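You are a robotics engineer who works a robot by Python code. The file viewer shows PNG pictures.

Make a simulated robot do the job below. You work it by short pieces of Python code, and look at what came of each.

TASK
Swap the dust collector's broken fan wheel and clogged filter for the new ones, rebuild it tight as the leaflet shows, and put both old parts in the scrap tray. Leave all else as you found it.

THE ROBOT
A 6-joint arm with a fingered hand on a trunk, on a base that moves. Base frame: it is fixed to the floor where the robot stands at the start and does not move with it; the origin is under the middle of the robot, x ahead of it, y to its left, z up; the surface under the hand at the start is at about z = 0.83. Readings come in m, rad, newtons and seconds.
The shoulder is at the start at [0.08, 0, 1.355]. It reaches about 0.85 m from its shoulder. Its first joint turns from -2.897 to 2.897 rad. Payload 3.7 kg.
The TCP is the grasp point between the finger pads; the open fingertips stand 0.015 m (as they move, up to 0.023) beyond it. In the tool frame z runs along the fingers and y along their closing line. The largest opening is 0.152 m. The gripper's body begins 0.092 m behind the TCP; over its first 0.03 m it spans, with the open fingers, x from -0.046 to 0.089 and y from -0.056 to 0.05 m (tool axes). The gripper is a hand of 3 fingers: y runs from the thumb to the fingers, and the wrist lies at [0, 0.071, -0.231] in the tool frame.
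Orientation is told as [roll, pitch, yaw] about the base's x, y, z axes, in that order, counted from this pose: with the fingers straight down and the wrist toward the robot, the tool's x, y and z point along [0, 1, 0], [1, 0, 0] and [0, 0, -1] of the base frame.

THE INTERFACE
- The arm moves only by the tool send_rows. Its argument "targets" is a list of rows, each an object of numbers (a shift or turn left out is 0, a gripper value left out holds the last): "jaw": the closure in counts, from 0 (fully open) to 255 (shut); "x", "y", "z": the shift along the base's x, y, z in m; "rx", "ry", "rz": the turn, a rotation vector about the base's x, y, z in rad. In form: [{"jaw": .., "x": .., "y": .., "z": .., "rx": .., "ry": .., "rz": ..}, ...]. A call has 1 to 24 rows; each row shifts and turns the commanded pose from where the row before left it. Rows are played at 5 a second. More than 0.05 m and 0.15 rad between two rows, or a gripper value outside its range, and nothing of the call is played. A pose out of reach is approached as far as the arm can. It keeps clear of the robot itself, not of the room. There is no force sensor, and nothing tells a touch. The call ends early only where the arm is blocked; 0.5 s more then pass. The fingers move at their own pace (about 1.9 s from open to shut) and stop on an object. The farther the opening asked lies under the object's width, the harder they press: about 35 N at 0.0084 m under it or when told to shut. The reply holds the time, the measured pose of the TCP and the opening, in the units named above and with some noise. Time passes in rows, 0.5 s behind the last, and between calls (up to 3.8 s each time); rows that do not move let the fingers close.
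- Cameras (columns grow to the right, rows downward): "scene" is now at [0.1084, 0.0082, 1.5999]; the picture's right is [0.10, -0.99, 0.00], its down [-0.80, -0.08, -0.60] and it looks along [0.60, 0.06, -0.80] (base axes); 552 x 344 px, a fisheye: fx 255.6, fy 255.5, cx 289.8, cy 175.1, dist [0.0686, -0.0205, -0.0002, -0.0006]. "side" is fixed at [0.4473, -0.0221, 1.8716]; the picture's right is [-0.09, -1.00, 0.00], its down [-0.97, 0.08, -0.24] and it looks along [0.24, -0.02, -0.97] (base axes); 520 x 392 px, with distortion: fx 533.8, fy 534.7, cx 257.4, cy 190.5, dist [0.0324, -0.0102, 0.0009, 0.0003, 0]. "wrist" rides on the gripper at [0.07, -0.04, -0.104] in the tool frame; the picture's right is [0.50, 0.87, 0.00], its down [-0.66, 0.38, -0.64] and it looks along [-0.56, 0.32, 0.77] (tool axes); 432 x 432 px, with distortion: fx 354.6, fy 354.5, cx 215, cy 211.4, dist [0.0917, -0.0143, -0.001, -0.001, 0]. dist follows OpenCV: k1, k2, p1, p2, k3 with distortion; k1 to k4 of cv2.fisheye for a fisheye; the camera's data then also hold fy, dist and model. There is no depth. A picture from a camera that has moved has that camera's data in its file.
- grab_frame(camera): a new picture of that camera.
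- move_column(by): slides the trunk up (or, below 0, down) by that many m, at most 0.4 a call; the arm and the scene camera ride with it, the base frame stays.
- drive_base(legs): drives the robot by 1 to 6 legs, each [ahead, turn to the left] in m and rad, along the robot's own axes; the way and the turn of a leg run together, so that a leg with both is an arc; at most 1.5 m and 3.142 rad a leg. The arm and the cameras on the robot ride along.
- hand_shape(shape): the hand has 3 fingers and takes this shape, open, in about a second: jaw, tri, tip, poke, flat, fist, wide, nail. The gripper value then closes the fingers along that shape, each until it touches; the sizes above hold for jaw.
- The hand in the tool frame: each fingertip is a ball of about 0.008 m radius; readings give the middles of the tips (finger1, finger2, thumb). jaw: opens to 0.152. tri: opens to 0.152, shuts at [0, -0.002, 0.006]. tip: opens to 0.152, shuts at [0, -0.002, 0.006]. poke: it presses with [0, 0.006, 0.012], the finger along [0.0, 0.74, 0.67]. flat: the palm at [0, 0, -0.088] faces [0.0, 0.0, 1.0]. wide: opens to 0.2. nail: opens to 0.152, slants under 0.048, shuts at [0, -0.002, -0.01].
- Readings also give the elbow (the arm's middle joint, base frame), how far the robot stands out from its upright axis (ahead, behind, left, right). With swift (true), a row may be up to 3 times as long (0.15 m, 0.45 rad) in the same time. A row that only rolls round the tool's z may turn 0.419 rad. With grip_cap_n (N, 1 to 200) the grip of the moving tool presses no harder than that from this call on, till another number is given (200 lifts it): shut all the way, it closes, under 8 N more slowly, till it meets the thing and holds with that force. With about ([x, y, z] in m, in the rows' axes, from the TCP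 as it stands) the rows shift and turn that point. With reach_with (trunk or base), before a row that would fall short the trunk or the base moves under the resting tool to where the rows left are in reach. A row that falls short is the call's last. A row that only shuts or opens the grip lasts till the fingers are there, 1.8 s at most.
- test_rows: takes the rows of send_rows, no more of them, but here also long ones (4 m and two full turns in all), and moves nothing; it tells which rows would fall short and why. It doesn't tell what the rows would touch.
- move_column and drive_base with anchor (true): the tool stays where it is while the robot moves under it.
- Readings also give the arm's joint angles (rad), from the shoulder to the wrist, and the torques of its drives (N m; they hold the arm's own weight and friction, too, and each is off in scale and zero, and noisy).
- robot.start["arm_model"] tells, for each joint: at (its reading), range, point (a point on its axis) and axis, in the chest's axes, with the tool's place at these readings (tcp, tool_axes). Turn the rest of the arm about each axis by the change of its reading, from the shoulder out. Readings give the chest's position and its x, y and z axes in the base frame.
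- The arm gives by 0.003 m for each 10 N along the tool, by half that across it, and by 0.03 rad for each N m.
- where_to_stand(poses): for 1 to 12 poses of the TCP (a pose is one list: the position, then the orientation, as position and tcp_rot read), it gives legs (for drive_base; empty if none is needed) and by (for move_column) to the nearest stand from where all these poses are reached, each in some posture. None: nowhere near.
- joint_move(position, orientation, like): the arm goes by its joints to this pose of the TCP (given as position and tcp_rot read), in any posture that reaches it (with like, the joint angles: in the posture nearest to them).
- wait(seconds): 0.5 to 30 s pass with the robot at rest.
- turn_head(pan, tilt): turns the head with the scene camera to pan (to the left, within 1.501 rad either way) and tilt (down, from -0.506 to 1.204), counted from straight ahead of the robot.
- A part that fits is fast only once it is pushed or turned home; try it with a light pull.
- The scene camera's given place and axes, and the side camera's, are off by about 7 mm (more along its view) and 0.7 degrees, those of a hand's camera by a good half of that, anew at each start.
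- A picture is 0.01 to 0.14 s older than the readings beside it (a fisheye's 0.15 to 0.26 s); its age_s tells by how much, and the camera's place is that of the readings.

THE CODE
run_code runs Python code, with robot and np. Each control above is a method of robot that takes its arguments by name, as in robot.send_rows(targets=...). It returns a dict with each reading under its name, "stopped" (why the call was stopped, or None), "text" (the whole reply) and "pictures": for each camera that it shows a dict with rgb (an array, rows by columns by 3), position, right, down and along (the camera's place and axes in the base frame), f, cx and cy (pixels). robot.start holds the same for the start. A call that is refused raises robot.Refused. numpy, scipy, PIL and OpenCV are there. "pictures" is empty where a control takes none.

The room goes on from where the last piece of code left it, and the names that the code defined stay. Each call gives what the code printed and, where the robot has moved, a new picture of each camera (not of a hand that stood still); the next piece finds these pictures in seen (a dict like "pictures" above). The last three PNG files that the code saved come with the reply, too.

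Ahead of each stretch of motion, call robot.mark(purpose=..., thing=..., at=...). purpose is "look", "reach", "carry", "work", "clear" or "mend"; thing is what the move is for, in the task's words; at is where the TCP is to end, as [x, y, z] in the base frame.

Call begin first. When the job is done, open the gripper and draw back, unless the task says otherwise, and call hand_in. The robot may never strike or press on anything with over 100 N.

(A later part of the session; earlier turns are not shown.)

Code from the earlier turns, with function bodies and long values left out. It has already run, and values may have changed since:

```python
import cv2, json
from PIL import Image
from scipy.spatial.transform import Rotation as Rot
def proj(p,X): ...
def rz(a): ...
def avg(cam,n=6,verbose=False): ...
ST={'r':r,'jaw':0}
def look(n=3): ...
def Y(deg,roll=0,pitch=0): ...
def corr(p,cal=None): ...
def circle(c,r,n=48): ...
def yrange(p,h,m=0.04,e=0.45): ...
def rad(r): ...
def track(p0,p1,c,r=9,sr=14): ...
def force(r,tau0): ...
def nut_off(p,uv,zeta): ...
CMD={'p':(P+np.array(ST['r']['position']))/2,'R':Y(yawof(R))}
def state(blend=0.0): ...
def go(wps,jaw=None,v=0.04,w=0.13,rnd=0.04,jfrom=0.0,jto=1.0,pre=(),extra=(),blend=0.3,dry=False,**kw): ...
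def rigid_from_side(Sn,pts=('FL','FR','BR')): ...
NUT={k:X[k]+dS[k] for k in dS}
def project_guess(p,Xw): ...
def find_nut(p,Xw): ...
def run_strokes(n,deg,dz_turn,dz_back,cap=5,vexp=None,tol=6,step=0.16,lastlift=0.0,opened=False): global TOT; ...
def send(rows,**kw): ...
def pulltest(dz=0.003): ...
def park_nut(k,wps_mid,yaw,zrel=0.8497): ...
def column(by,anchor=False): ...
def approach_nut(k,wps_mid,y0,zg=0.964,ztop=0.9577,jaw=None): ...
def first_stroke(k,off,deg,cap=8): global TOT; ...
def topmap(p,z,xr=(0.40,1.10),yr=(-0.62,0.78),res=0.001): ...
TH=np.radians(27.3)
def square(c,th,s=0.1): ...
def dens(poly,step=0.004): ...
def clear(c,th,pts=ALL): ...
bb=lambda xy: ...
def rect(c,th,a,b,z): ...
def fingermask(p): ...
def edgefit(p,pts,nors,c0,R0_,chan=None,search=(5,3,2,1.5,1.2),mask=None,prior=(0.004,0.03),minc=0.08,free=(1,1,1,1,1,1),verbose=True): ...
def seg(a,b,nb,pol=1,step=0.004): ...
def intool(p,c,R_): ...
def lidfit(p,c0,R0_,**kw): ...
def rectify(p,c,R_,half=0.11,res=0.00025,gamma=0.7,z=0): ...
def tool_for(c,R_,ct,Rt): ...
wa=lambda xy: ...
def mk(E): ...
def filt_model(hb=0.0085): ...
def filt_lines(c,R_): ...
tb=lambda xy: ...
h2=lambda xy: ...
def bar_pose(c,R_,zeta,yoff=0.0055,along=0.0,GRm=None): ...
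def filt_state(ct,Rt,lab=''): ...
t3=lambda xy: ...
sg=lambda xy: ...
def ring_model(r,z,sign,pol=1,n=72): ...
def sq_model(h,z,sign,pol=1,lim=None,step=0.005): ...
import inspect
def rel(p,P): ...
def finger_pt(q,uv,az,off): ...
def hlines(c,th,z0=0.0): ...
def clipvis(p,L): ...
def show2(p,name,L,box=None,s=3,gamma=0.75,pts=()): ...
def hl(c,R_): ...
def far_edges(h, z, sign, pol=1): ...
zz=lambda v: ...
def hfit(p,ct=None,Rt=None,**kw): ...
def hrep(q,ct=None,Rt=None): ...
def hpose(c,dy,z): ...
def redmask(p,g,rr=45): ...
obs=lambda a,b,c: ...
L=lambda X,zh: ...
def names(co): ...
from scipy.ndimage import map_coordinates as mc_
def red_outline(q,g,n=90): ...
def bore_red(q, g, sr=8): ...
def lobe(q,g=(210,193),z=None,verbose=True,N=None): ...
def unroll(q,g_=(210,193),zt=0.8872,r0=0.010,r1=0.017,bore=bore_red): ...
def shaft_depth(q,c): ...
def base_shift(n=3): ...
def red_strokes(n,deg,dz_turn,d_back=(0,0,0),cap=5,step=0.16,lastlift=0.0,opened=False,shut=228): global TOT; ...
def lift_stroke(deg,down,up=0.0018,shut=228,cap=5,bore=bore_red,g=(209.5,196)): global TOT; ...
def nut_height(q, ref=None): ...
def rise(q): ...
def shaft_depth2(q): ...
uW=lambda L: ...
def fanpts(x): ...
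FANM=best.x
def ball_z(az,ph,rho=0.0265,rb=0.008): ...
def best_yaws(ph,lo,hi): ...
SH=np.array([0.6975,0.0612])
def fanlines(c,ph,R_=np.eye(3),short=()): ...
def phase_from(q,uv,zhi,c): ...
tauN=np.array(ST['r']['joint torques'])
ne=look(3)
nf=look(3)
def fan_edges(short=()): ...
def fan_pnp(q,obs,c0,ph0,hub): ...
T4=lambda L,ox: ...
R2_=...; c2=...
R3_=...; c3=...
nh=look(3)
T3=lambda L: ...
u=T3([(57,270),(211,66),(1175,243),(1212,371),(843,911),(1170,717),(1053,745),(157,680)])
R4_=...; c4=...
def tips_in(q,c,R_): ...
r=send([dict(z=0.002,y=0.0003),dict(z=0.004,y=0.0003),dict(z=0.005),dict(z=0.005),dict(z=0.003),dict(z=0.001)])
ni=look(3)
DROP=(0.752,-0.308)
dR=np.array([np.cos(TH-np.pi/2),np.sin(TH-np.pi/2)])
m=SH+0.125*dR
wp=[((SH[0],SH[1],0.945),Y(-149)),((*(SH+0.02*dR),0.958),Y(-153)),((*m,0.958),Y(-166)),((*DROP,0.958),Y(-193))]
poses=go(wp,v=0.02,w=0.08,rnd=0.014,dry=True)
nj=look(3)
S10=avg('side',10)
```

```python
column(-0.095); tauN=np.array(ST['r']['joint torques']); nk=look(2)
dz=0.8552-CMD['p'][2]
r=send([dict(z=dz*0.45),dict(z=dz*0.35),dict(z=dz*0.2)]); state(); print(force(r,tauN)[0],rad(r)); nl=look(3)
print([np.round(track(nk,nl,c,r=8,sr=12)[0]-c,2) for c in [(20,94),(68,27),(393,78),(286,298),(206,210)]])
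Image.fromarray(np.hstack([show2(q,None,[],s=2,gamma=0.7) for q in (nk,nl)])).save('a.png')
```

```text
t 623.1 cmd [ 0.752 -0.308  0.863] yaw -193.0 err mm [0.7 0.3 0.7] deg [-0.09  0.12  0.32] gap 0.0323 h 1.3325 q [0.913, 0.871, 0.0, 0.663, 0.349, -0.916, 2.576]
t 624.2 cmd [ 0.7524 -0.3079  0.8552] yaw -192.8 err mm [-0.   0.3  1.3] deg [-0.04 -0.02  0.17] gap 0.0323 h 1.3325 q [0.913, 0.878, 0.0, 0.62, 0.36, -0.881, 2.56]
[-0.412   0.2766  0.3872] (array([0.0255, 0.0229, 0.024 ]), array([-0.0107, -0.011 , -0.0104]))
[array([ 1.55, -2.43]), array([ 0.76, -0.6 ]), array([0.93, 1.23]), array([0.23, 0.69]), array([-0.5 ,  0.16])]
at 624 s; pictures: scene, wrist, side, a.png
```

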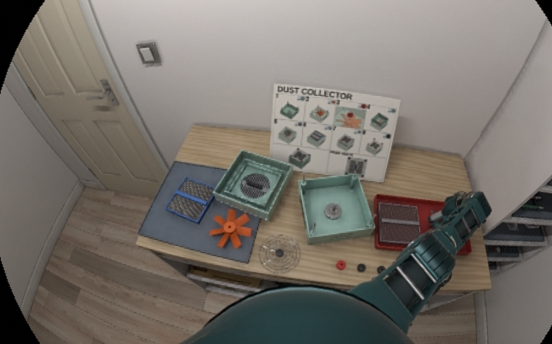

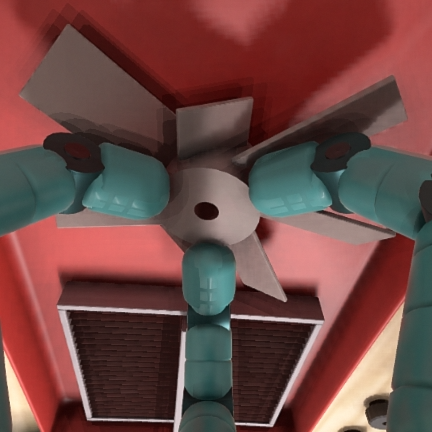

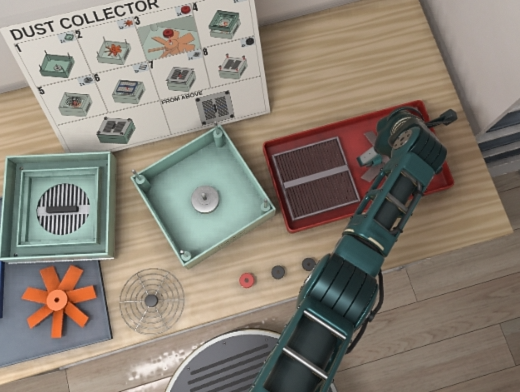

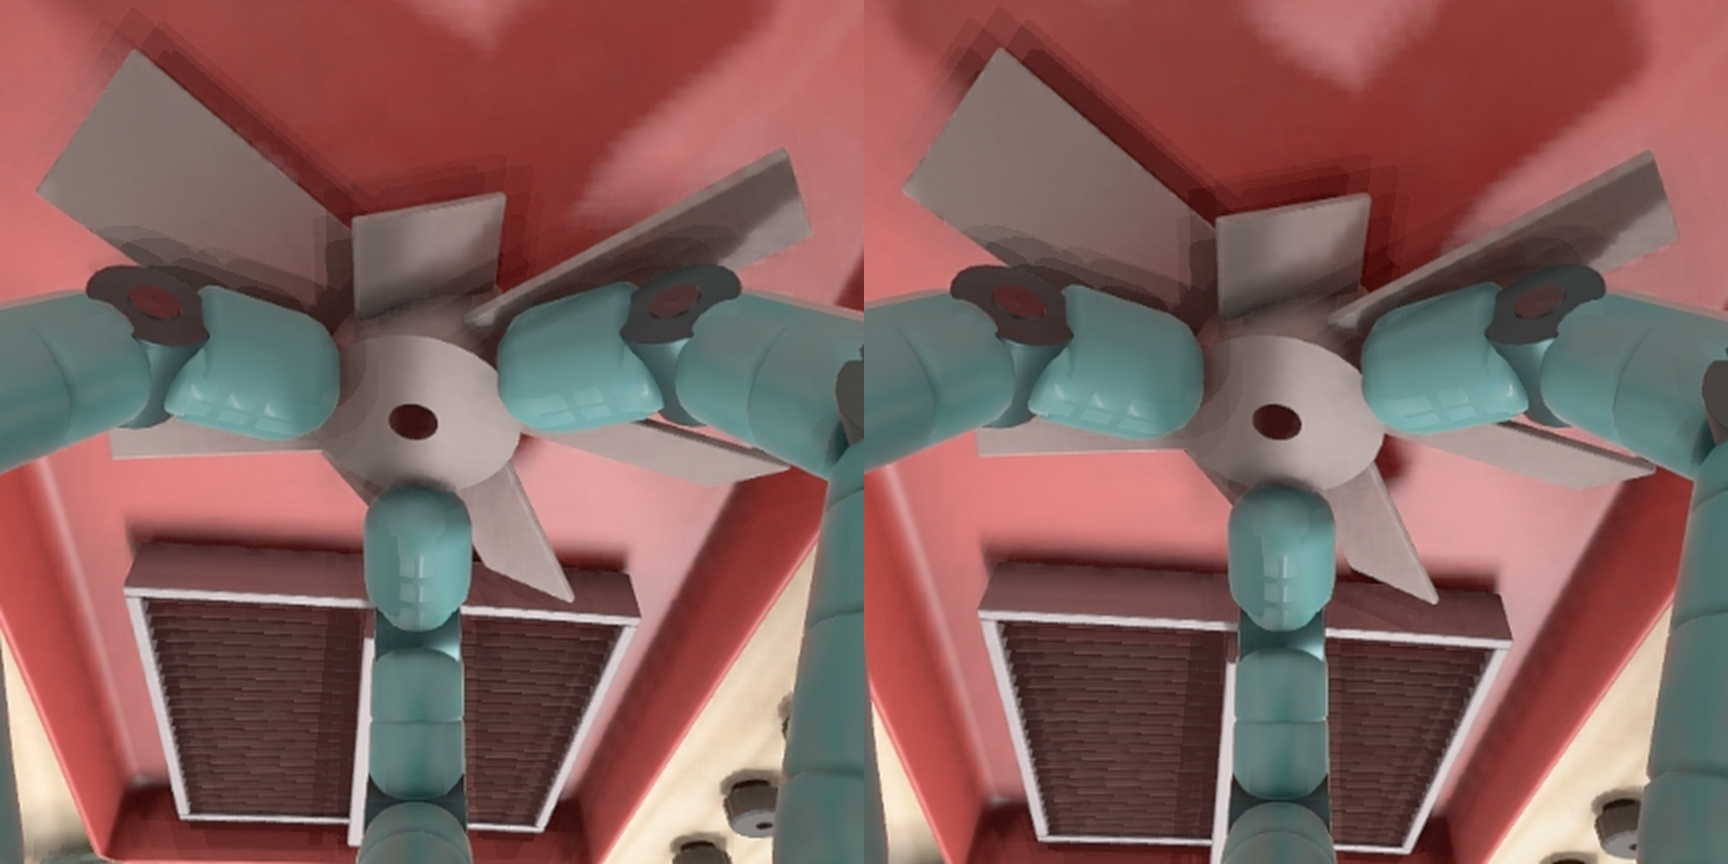

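```python
r=send([dict(z=-0.0025),dict(z=-0.0017),dict(z=-0.0008)]); print(force(r,tauN)[0],rad(r)); nm_=look(3)
robot.mark(purpose='clear',thing='broken fan wheel',at=[0.752,-0.308,0.95])
r=send([dict(jaw=176)]); state(); nn=look(3); print(rad(r))
Image.fromarray(np.hstack([show2(q,None,[],s=2,gamma=0.7) for q in (nm_,nn)])).save('a.png')
```

```text
[-0.7518  0.0687 -2.8058] (array([0.0263, 0.0229, 0.024 ]), array([-0.0099, -0.011 , -0.0104]))
t 626.5 cmd [ 0.7524 -0.3079  0.8502] yaw -192.8 err mm [0.2 0.4 1.2] deg [-0.01  0.03  0.16] gap 0.0482 h 1.3325 q [0.913, 0.888, 0.0, 0.576, 0.37, -0.85, 2.543]
(array([0.0327, 0.034 , 0.0326]), array([-0.0099, -0.0097, -0.0103]))
at 627 s; pictures: scene, wrist, side, a.png
```

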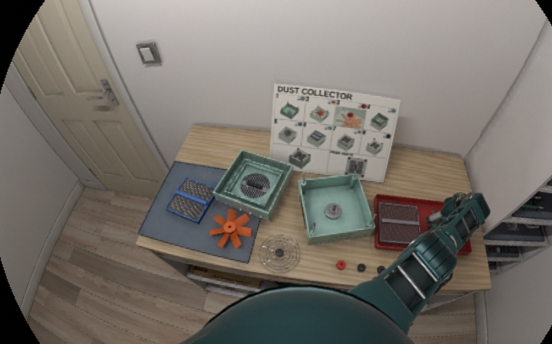

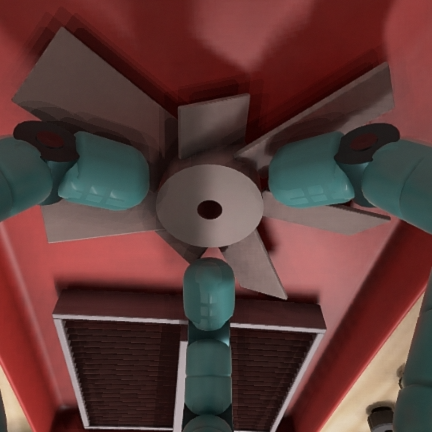

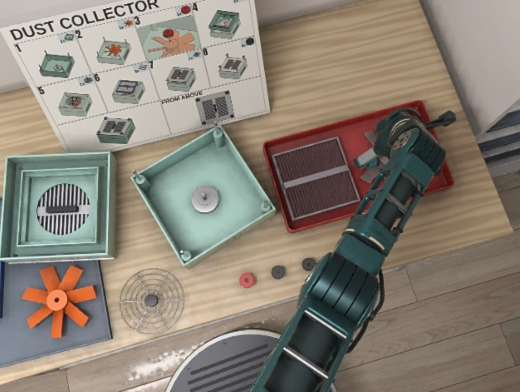

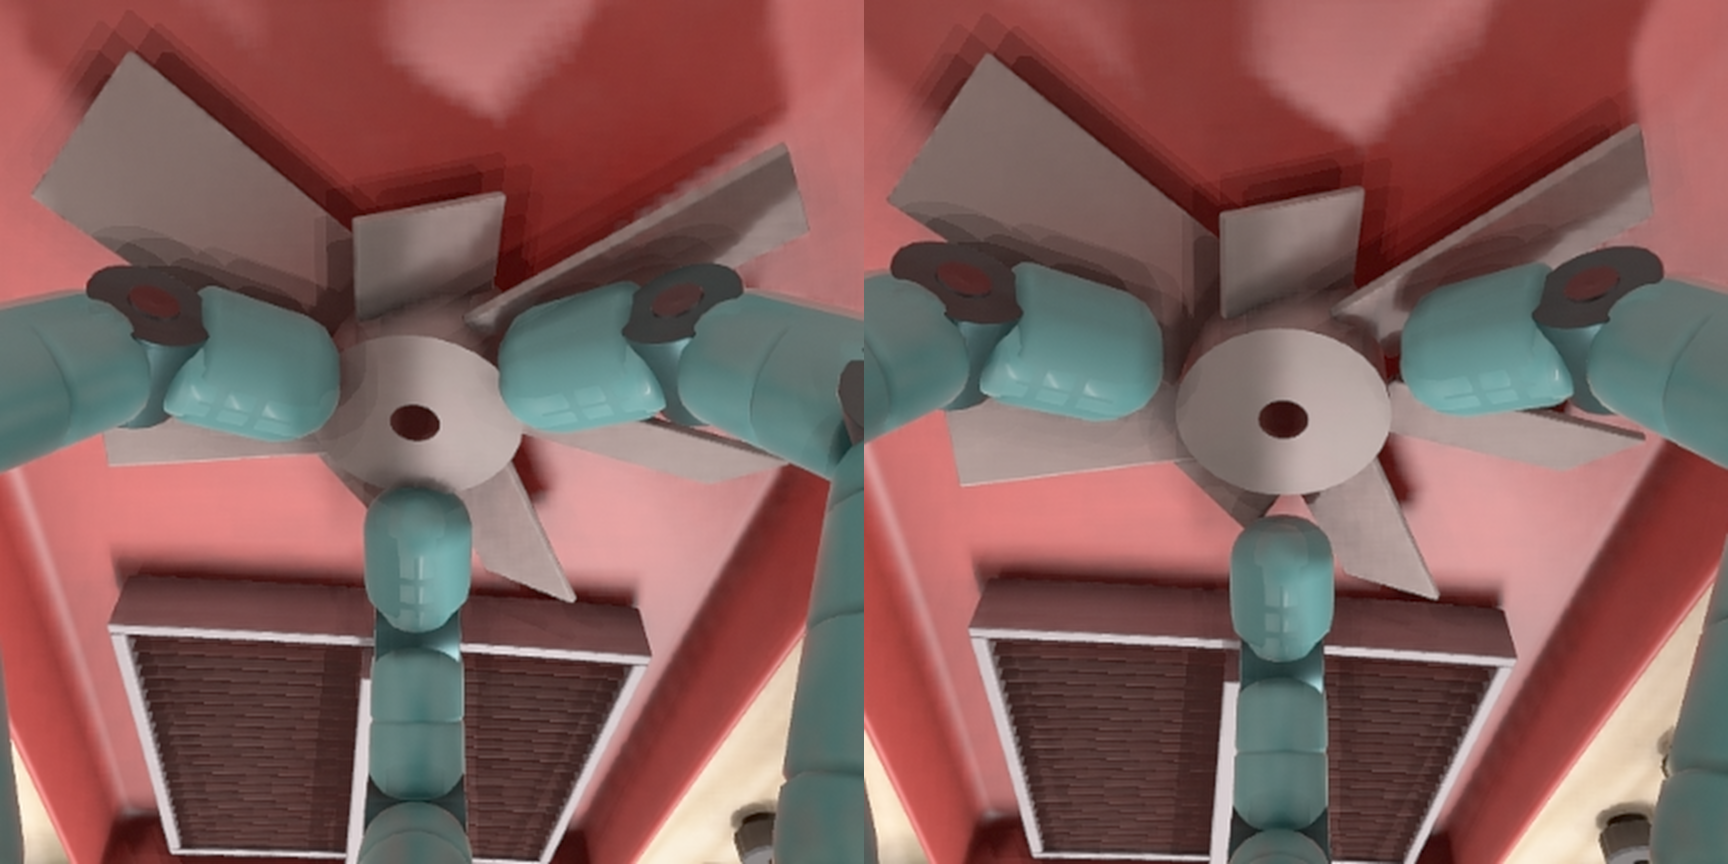

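```python
column(0.096)
NF=FANM[:2].copy(); YN=-108.7
robot.mark(purpose='reach',thing='new fan wheel',at=[float(NF[0]),float(NF[1]),0.855])
wp=[((0.74,-0.25,0.978),Y(-186)),((0.62,0.08,0.978),Y(-138)),((NF[0]+0.005,NF[1]-0.03,0.95),Y(-111)),((NF[0],NF[1],0.91),Y(YN)),((NF[0],NF[1],0.872),Y(YN))]
go(wp,v=0.045,rnd=0.022,dry=True)
go(wp,v=0.045,rnd=0.022,blend=0.3); oa=look(4); print(rad(ST['r']))
show2(oa,'a.png',fanlines((NF[0],NF[1],0.8599),21.0),s=3,gamma=0.8);
S11=avg('side',10)
```

```text
t 628.3 cmd [ 0.7524 -0.3079  0.9462] yaw -192.8 err mm [ 0.4 -0.8 -0.5] deg [0.02 0.09 0.17] gap 0.0492 h 1.4275 q [0.911, 0.89, 0.0, 0.572, 0.37, -0.848, 2.545]
20 ####################
t 632.7 cmd [0.5273 0.3452 0.872 ] yaw -108.7 err mm [-0.1  0.2  1. ] deg [ 0.11 -0.08 -0.26] gap 0.0492 h 1.4275 q [-0.508, 0.129, 0.0, 1.611, 0.337, -1.121, 2.611]
(array([0.0327, 0.032 , 0.032 ]), array([-0.0099, -0.0098, -0.0089]))
at 633 s; pictures: scene, wrist, side, a.png
```

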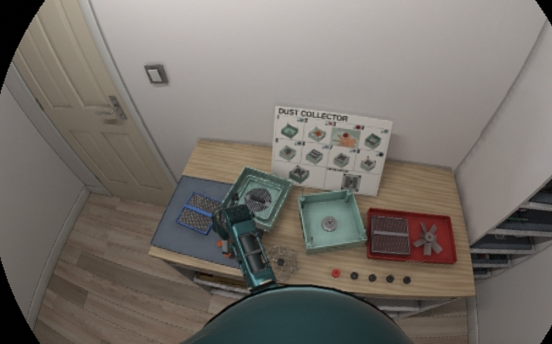

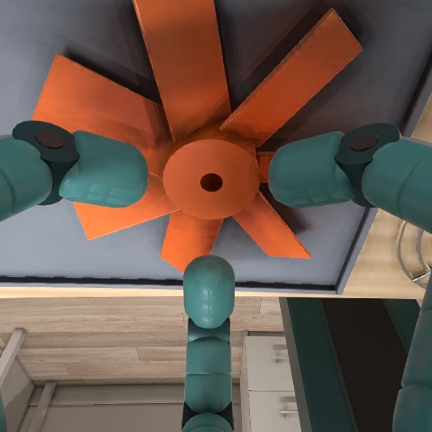

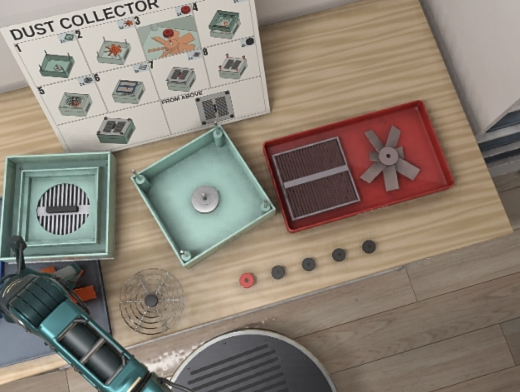

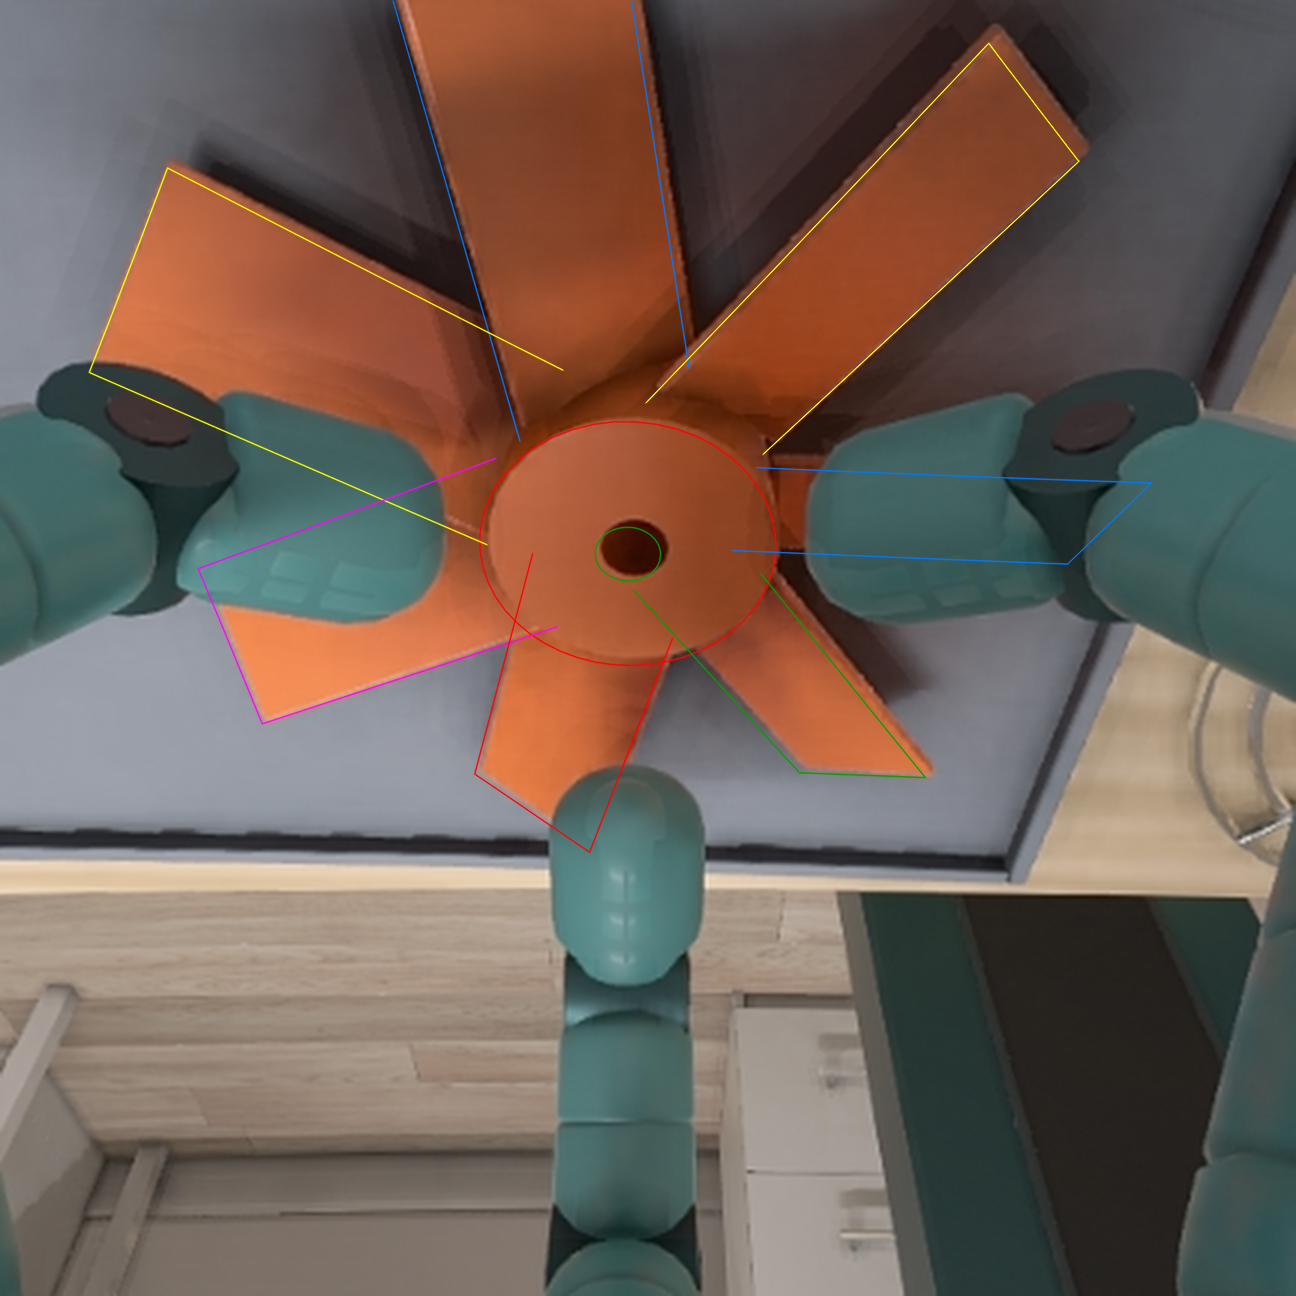

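```python
def fan_solids(d):
    R1,w,pitch,th,zc,rh,hh=d; S_=[]
    for k in range(7):
        a=np.radians(k*360/7); er=np.array([np.cos(a),np.sin(a),0]); et=np.array([-np.sin(a),np.cos(a),0]); ez=np.array([0,0,1.0])
        u=np.cos(pitch)*et+np.sin(pitch)*ez; n=-np.sin(pitch)*et+np.cos(pitch)*ez
        for r0,r1 in ((0.015,0.04),(0.04,R1)): S_.append(np.array([r_*er+s1*w*u+s2*th*n-zc*ez for r_ in (r0,r1) for s1 in (-1,1) for s2 in (-1,1)]))
    S_.append(np.vstack([circle((0,0,0),rh,40),circle((0,0,-hh),rh,40)])); return S_
def render_mask(pc,solids,c,R_,ss=4):
    im=np.zeros((432*ss,432*ss),np.uint8)
    for s_ in solids:
        u=((proj(pc,c+s_@R_.T)+.5)*ss-.5).astype(np.float32); hull=cv2.convexHull(u)[:,0]
        cv2.fillConvexPoly(im,np.round(hull*16).astype(np.int32),255,cv2.LINE_AA,4)
    return cv2.resize(im,(432,432),interpolation=cv2.INTER_AREA).astype(np.float32)/255
def orange(q):
    f=q['fl'].astype(np.float32); a=np.clip((f[...,0]-f[...,2])/(f[...,0]+12),0,1); return np.clip(a/0.66,0,1)
def teal(q):
    f=q['fl']; return (f[...,1]>f[...,0]*1.28)&(f[...,2]>f[...,0]*1.25)
def bore_fan(q,g):
    G=cv2.GaussianBlur(q['fl'][...,0].astype(np.float32),(0,0),0.5); c=np.array(g,float)
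    for it in range(4):
        E=[]
        for t in np.linspace(0,2*np.pi,48,endpoint=False):
            rr=np.arange(3,20,0.1); v=mc_(G,[c[1]+rr*np.sin(t),c[0]+rr*np.cos(t)],order=1); m=(v[-20:].mean()+v.min())/2; k=np.where(v<m)[0]
            if len(k) and k[-1]<len(rr)-1: E.append((c[0]+rr[k[-1]]*np.cos(t),c[1]+rr[k[-1]]*np.sin(t)))
        E=np.array(E); (x,y),ab,ang=cv2.fitEllipse(E.astype(np.float32)); c=np.array([x,y])
    return c,ab
FD=np.array([0.0672,0.0127,np.radians(30.5),0.0009,0.0118,0.019,0.024])
def fanfit(q,c0,R0_,g,free_d=False,level=False,extra_mask=None,verbose=True):
    global FD
    pc=corr(q); A=orange(q); b,ab=bore_fan(q,g)
    ok_=~(cv2.dilate(teal(q).astype(np.uint8),np.ones((7,7)))>0)
    if extra_mask is not None: ok_&=~extra_mask
    x=np.zeros(13); sc=np.r_[[1e-3]*3,[0.015]*3,1e-3,1e-3,0.05,5e-4,1e-3,1e-3,1e-3]
    idx=[0,1,2,5]+([] if level else [3,4])+([6,7,8,9,10] if free_d else [])
    def un(v):
        y=np.zeros(13); y[idx]=v; y*=sc; return c0+y[:3],Rot.from_rotvec(y[3:6]).as_matrix()@R0_,FD+y[6:]
    v=np.zeros(len(idx))
    for sg in (3,1.5,0.9):
        c,R_,d=un(v); M=render_mask(pc,fan_solids(d),c,R_)>0.5; k=int(4*sg+3); band=(cv2.dilate(M.astype(np.uint8),np.ones((k,k)))>0)&~(cv2.erode(M.astype(np.uint8),np.ones((k,k)))>0)&ok_
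        W=ok_.astype(np.float32); bl=lambda I:cv2.GaussianBlur(I*W,(0,0),sg)[band]; Ab=bl(A)
        def f(v):
            c,R_,d=un(v); return np.r_[(bl(render_mask(pc,fan_solids(d),c,R_))-Ab)*sg**0.5,3*(proj(pc,c)[0]-b)]
        for it in range(4):
            r0=f(v); J=np.array([(f(v+0.25*e)-f(v-0.25*e))/0.5 for e in np.eye(len(v))]).T; w=1/np.sqrt(1+(r0/0.15)**2); w[-2:]=1
            v=v-np.linalg.lstsq(J*w[:,None],r0*w,rcond=None)[0]
    c,R_,d=un(v)
    if free_d: FD=d
    if verbose: print('bore',b.round(1),'c',c,'in tool mm',((q['R'].T@(c-q['P']))*1000).round(2),'rpy',Rot.from_matrix(R_).as_euler('xyz',degrees=True).round(2),'rms',np.sqrt((r0[:-2]**2).mean()).round(3),'bore res',(r0[-2:]/3).round(2))
    return c,R_
xm=np.zeros((432,432),bool); xm[:,395:]=True; xm[275:]=True; xm[118:210,:82]=True; xm[120:210,333:]=True
cN,RN_=fanfit(oa,np.array([NF[0],NF[1],0.859]),rz(np.radians(21)),(211,182),level=True,extra_mask=xm)
cN,RN_=fanfit(oa,cN,RN_,(211,182),level=False,extra_mask=xm)
print(FD); M=render_mask(corr(oa),fan_solids(FD),cN,RN_); Image.fromarray(cv2.resize(np.dstack([orange(oa),M,M])*255,None,fx=3,fy=3).astype(np.uint8)).save('a.png')
```

```text
bore [211.  182.1] c [0.5235 0.3493 0.8532] in tool mm [-5.28 -2.71 19.18] rpy [ 0.    0.   17.56] rms 0.551 bore res [-13.1   15.79]
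bore [211.  182.1] c [0.5246 0.3495 0.8552] in tool mm [-4.34 -3.28 17.14] rpy [-6.63  0.93 19.78] rms 0.502 bore res [-13.44  15.45]
[0.0672 0.0127 0.5323 0.0009 0.0118 0.019  0.024 ]
at 633 s; pictures: a.png
```

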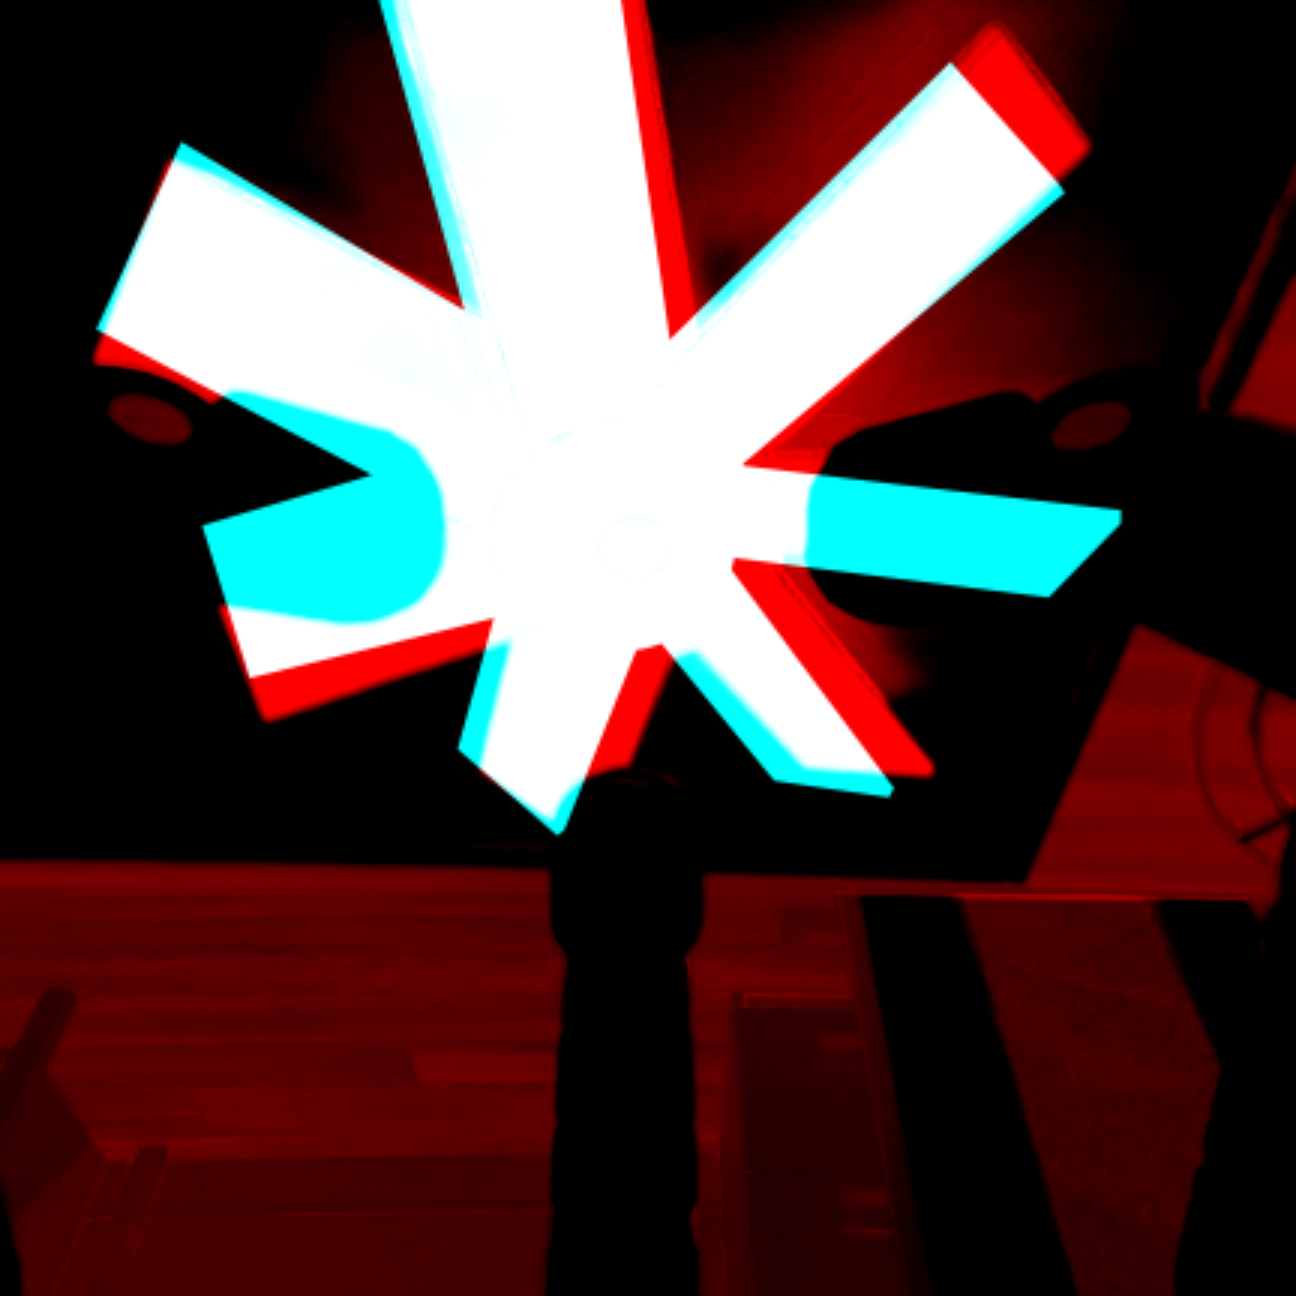

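```python
src=inspect.getsource(fanfit).replace("proj(pc,c)[0]-b","proj(pc,c).ravel()-b"); exec(src)
def orange(q):
    f=q['fl'].astype(np.float32); a=np.clip((f[...,0]-f[...,2])/(f[...,0]+12),0,1); return np.clip((a-0.22)/0.42,0,1)
cN,RN_=fanfit(oa,np.array([NF[0],NF[1],0.859]),rz(np.radians(21)),(211,182),level=True,extra_mask=xm)
cN,RN_=fanfit(oa,cN,RN_,(211,182),level=False,extra_mask=xm)
cN,RN_=fanfit(oa,cN,rz(np.radians(21)),(211,182),level=True,free_d=True,extra_mask=xm); print(FD)
cN2,RN2=fanfit(oa,cN,RN_,(211,182),level=False,extra_mask=xm)
M=render_mask(corr(oa),fan_solids(FD),cN,RN_); Image.fromarray(cv2.resize(np.dstack([orange(oa),M,M])*255,None,fx=3,fy=3).astype(np.uint8)).save('b.png')
```

```text
bore [211.  182.1] c [0.5281 0.3444 0.859 ] in tool mm [ 0.63  0.44 13.33] rpy [ 0.    0.   21.44] rms 0.238 bore res [ 0.37 -0.44]
bore [211.  182.1] c [0.5281 0.3445 0.8591] in tool mm [ 0.62  0.37 13.22] rpy [-0.28 -0.06 21.49] rms 0.236 bore res [ 0.21 -0.33]
bore [211.  182.1] c [0.5352 0.3456 0.8697] in tool mm [ 6.97 -3.08  2.67] rpy [ 0.    0.   21.48] rms 0.205 bore res [ 0.27 -0.05]
[0.0611 0.0119 0.5576 0.0011 0.0113 0.019  0.024 ]
bore [211.  182.1] c [0.5352 0.3457 0.8698] in tool mm [ 6.94 -3.11  2.55] rpy [-0.24 -0.22 21.52] rms 0.2 bore res [0.16 0.17]
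at 633 s; pictures: b.png
```

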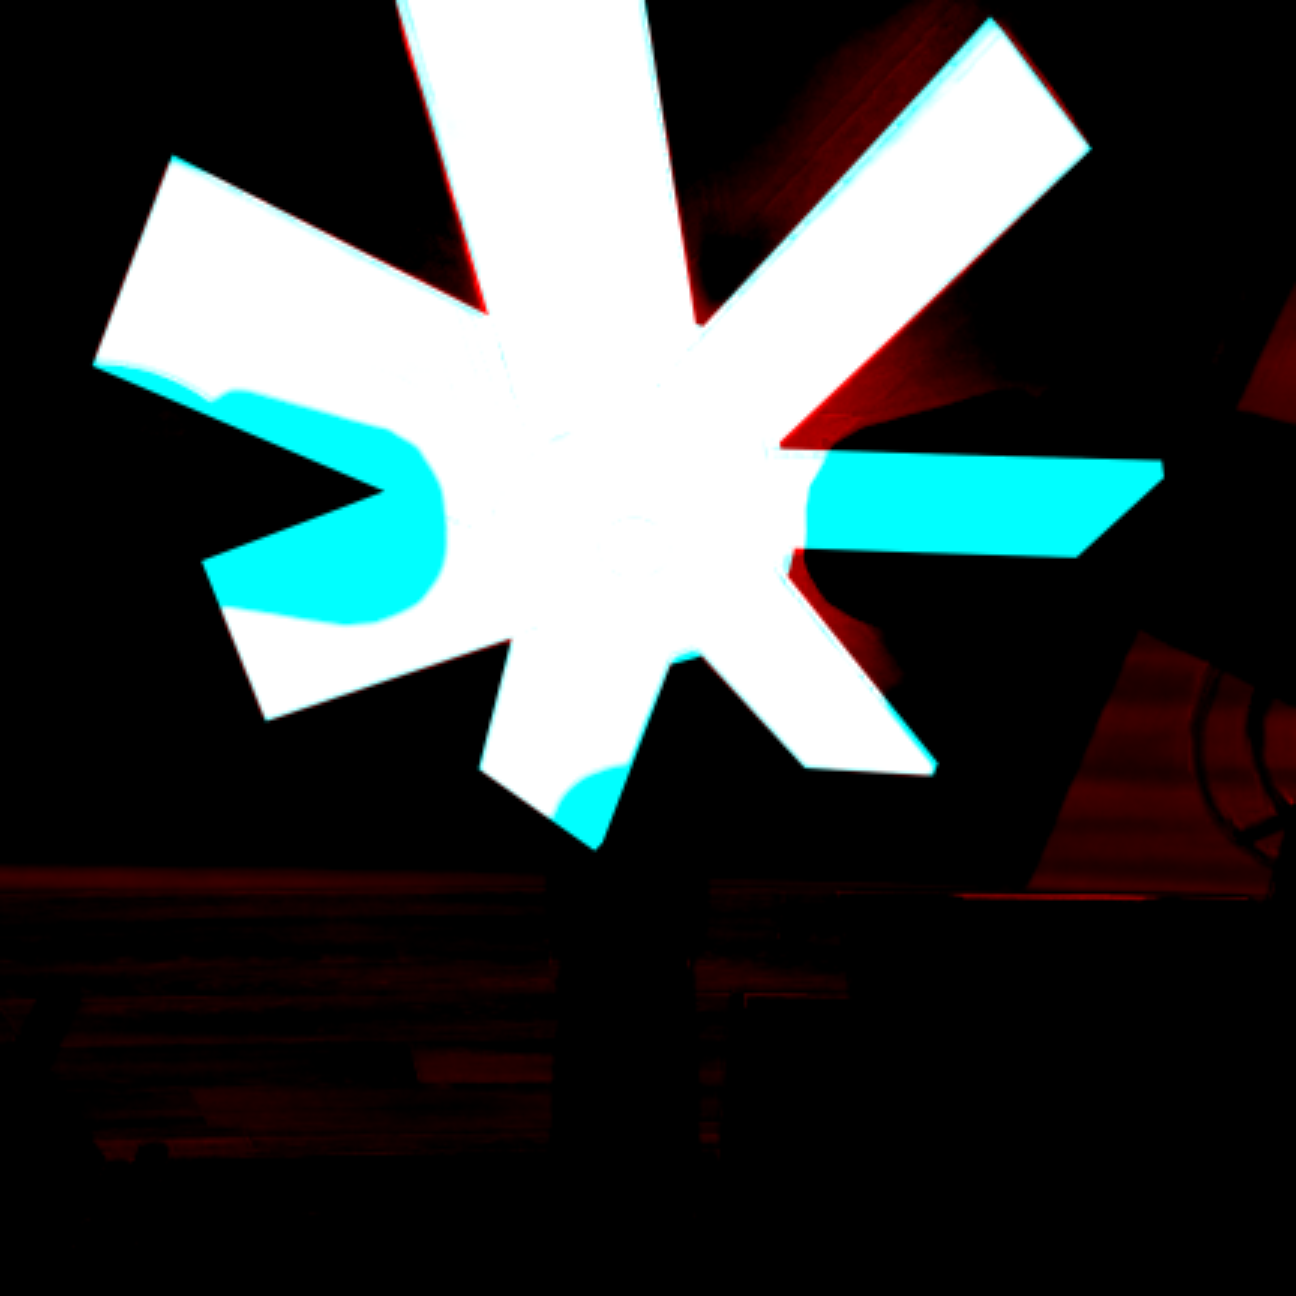

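```python
FD=np.array([0.0672,0.0128,0.54,0.0009,0.0119,0.019,0.024])
cN,RN_=fanfit(oa,np.array([NF[0],NF[1],0.859]),rz(np.radians(21)),(211,182),level=True,extra_mask=xm)
d=cN-oa['P']; print(d)
go([((CMD['p'][0]+d[0],CMD['p'][1]+d[1],CMD['p'][2]+d[2]-0.001),Y(YN))],v=0.008,blend=0); tauN=np.array(ST['r']['joint torques'])
r=send([dict(z=-0.0018),dict(z=-0.0012),dict(z=-0.0006)]); state(); print(rad(r),force(r,tauN)[0]); ob=look(3)
xm2=np.zeros((432,432),bool); xm2[:,410:]=True; xm2[305:]=True; xm2[118:212,:90]=True; xm2[120:212,325:]=True
cN,RN_=fanfit(ob,cN,RN_,(209,211),extra_mask=xm2)
show2(ob,'a.png',[],box=(60,60,360,330),s=4,gamma=0.8);
```

```text
bore [211.  182.1] c [0.5281 0.3444 0.8591] in tool mm [ 0.62  0.43 13.31] rpy [ 0.    0.   21.43] rms 0.23 bore res [ 0.35 -0.38]
[ 0.0005 -0.0006 -0.0133]
t 633.5 cmd [0.5277 0.3447 0.858 ] yaw -108.7 err mm [-0.8  1.   1. ] deg [ 0.12 -0.03 -0.29] gap 0.0492 h 1.4275 q [-0.504, 0.131, 0.0, 1.557, 0.347, -1.07, 2.587]
t 634.5 cmd [0.5277 0.3447 0.8544] yaw -108.7 err mm [-0.3  0.9  1.4] deg [ 0.15 -0.02 -0.28] gap 0.0488 h 1.4276 q [-0.504, 0.131, 0.0, 1.541, 0.351, -1.058, 2.583]
(array([0.0327, 0.032 , 0.032 ]), array([-0.0099, -0.0098, -0.0089])) [-0.4632  0.7792 -2.3617]
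bore [209.7 212.2] c [0.5273 0.345  0.8595] in tool mm [-0.65  0.77 -3.87] rpy [-0.15 -0.19 21.35] rms 0.223 bore res [ 0.22 -0.29]
at 635 s; pictures: scene, wrist, side, a.png
```

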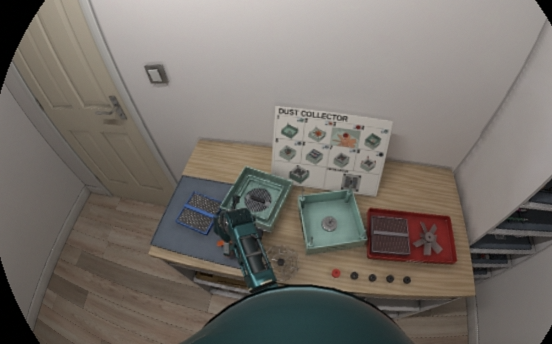

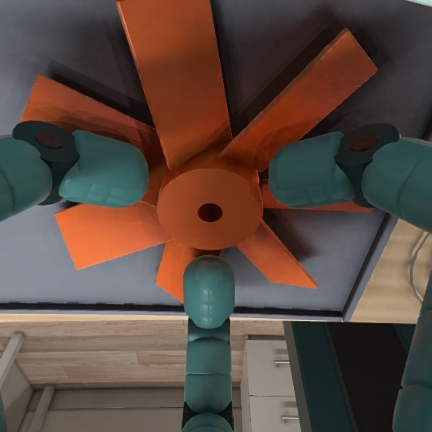

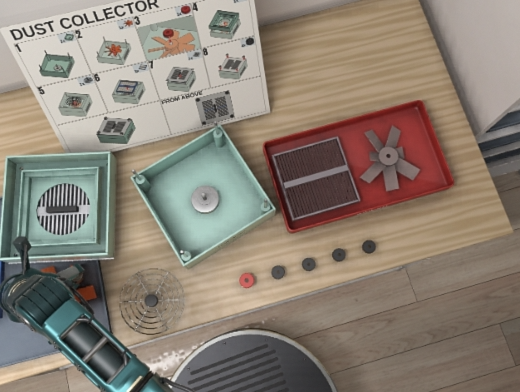

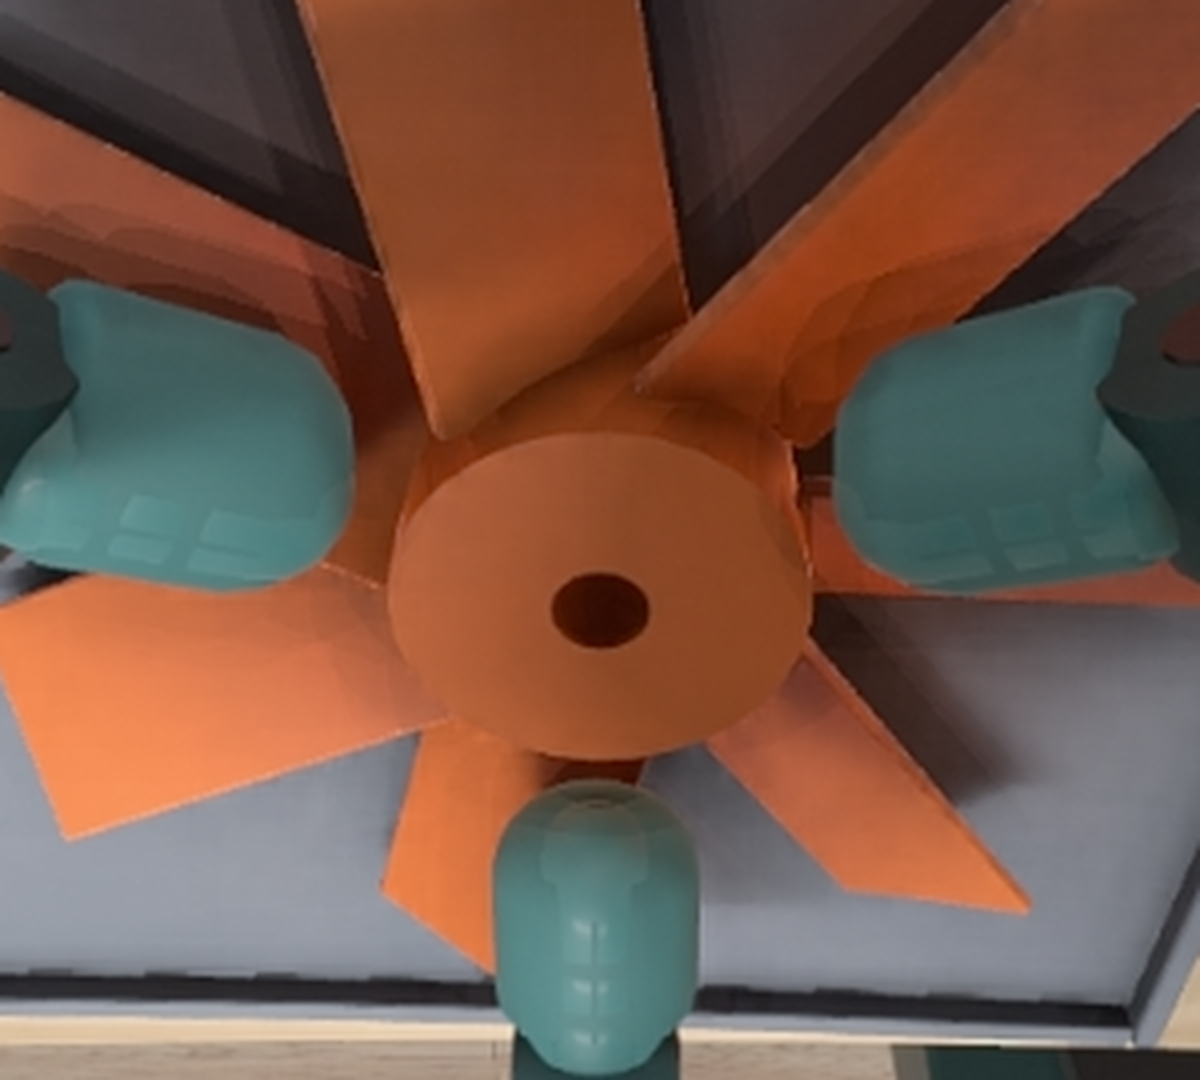

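```python
r=send([dict(z=-0.0005),dict(jaw=212)],grip_cap_n=5); state(); print(rad(r),force(r,tauN)[0]); oc=look(3)
xm3=np.zeros((432,432),bool); xm3[:,410:]=True; xm3[305:]=True; xm3[126:218,:110]=True; xm3[126:218,310:]=True
cN,RN_=fanfit(oc,cN,RN_,(209,212),extra_mask=xm3); tips_in(oc,cN,RN_)
robot.mark(purpose='carry',thing='new fan wheel, onto the shaft',at=[0.6973,0.0612,0.869])
r=send([dict(z=0.001),dict(z=0.002),dict(z=0.003),dict(z=0.002)]); state(); print(rad(r),force(r,tauN)[0]); od=look(3)
cN,RN_=fanfit(od,cN+[0,0,0.005],RN_,(208,211),extra_mask=xm3); tips_in(od,cN,RN_)
Image.fromarray(np.hstack([show2(q,None,[],s=2,gamma=0.8) for q in (oc,od)])).save('a.png')
```

```text
t 636.0 cmd [0.5277 0.3447 0.8539] yaw -108.7 err mm [-0.4  0.8  1.6] deg [ 0.13 -0.12 -0.28] gap 0.0337 h 1.4275 q [-0.506, 0.131, 0.0, 1.541, 0.349, -1.056, 2.583]
(array([0.025 , 0.0228, 0.025 ]), array([-0.0108, -0.0105, -0.0108])) [-1.2203 -0.4365  0.7167]
bore [204.5 210.3] c [0.5285 0.3471 0.8596] in tool mm [-0.23 -1.75 -4.26] rpy [-0.52  0.96 16.02] rms 0.291 bore res [-0.23 -1.32]
f1 radial 0.0262 above top 0.0065 az from high edge 10.0
f2 radial 0.0237 above top 0.0058 az from high edge 2.4
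th radial 0.0231 above top 0.0070 az from high edge 29.9
t 637.3 cmd [0.5277 0.3447 0.8619] yaw -108.7 err mm [-0.7  0.6 -0.1] deg [ 0.15 -0.06 -0.3 ] gap 0.0323 h 1.4275 q [-0.506, 0.129, 0.0, 1.571, 0.346, -1.082, 2.594]
(array([0.024, 0.023, 0.025]), array([-0.0108, -0.0097, -0.0108])) [-0.8839 -0.479   2.0067]
bore [203.2 207.6] c [0.5265 0.3475 0.8636] in tool mm [-0.92 -1.76 -2.46] rpy [-1.41  0.07 15.37] rms 0.198 bore res [ 0.29 -0.4 ]
f1 radial 0.0259 above top 0.0077 az from high edge 10.6
f2 radial 0.0232 above top 0.0071 az from high edge 4.6
th radial 0.0231 above top 0.0089 az from high edge 28.3
at 637 s; pictures: scene, wrist, side, a.png
```

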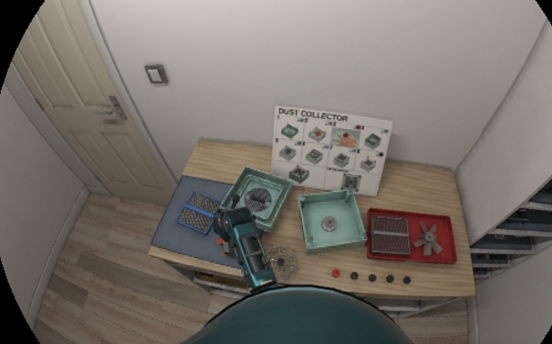

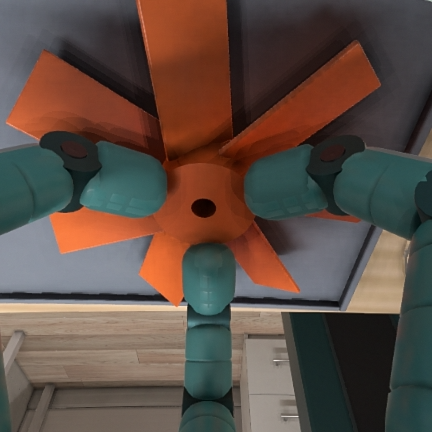

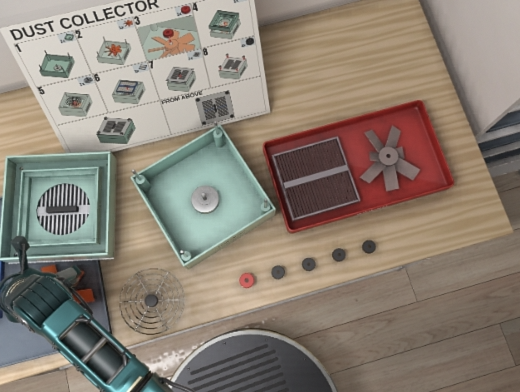

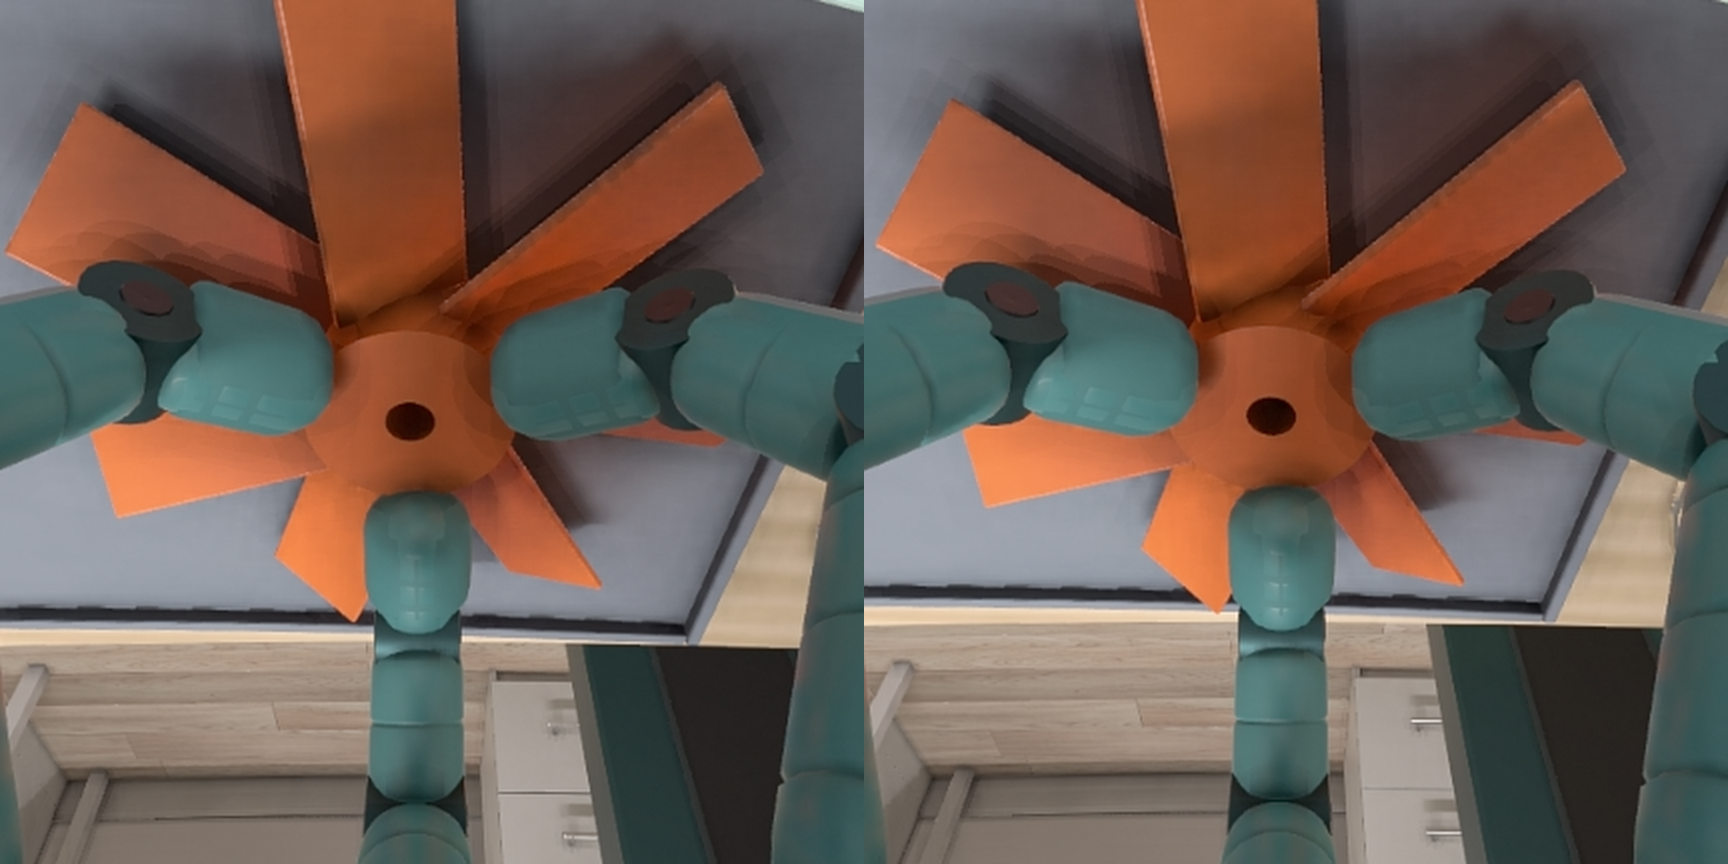

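```python
r=robot.wait(seconds=2); ST['r']=r; oe=look(3); print(rad(r))
cN,RN_=fanfit(oe,cN,RN_,(203,208),extra_mask=xm3); tips_in(oe,cN,RN_)
print([np.round(track(od,oe,c,r=8,sr=8)[0]-c,2) for c in [(45,52),(358,42),(298,290),(62,252),(203,208)]])
```

```text
(array([0.024 , 0.023 , 0.0243]), array([-0.0108, -0.0097, -0.0102]))
bore [203.2 207.3] c [0.5265 0.3474 0.8635] in tool mm [-0.94 -1.74 -2.33] rpy [-2.12  0.68 15.33] rms 0.201 bore res [ 0.32 -0.3 ]
f1 radial 0.0260 above top 0.0076 az from high edge 10.4
f2 radial 0.0233 above top 0.0070 az from high edge 4.8
th radial 0.0222 above top 0.0088 az from high edge 29.0
[array([ 2.24, -1.06]), array([0.14, 0.08]), array([-0.46,  0.09]), array([ 0.75, -1.13]), array([ 0.03, -0.2 ])]
at 639 s; pictures: scene, wrist, side
```

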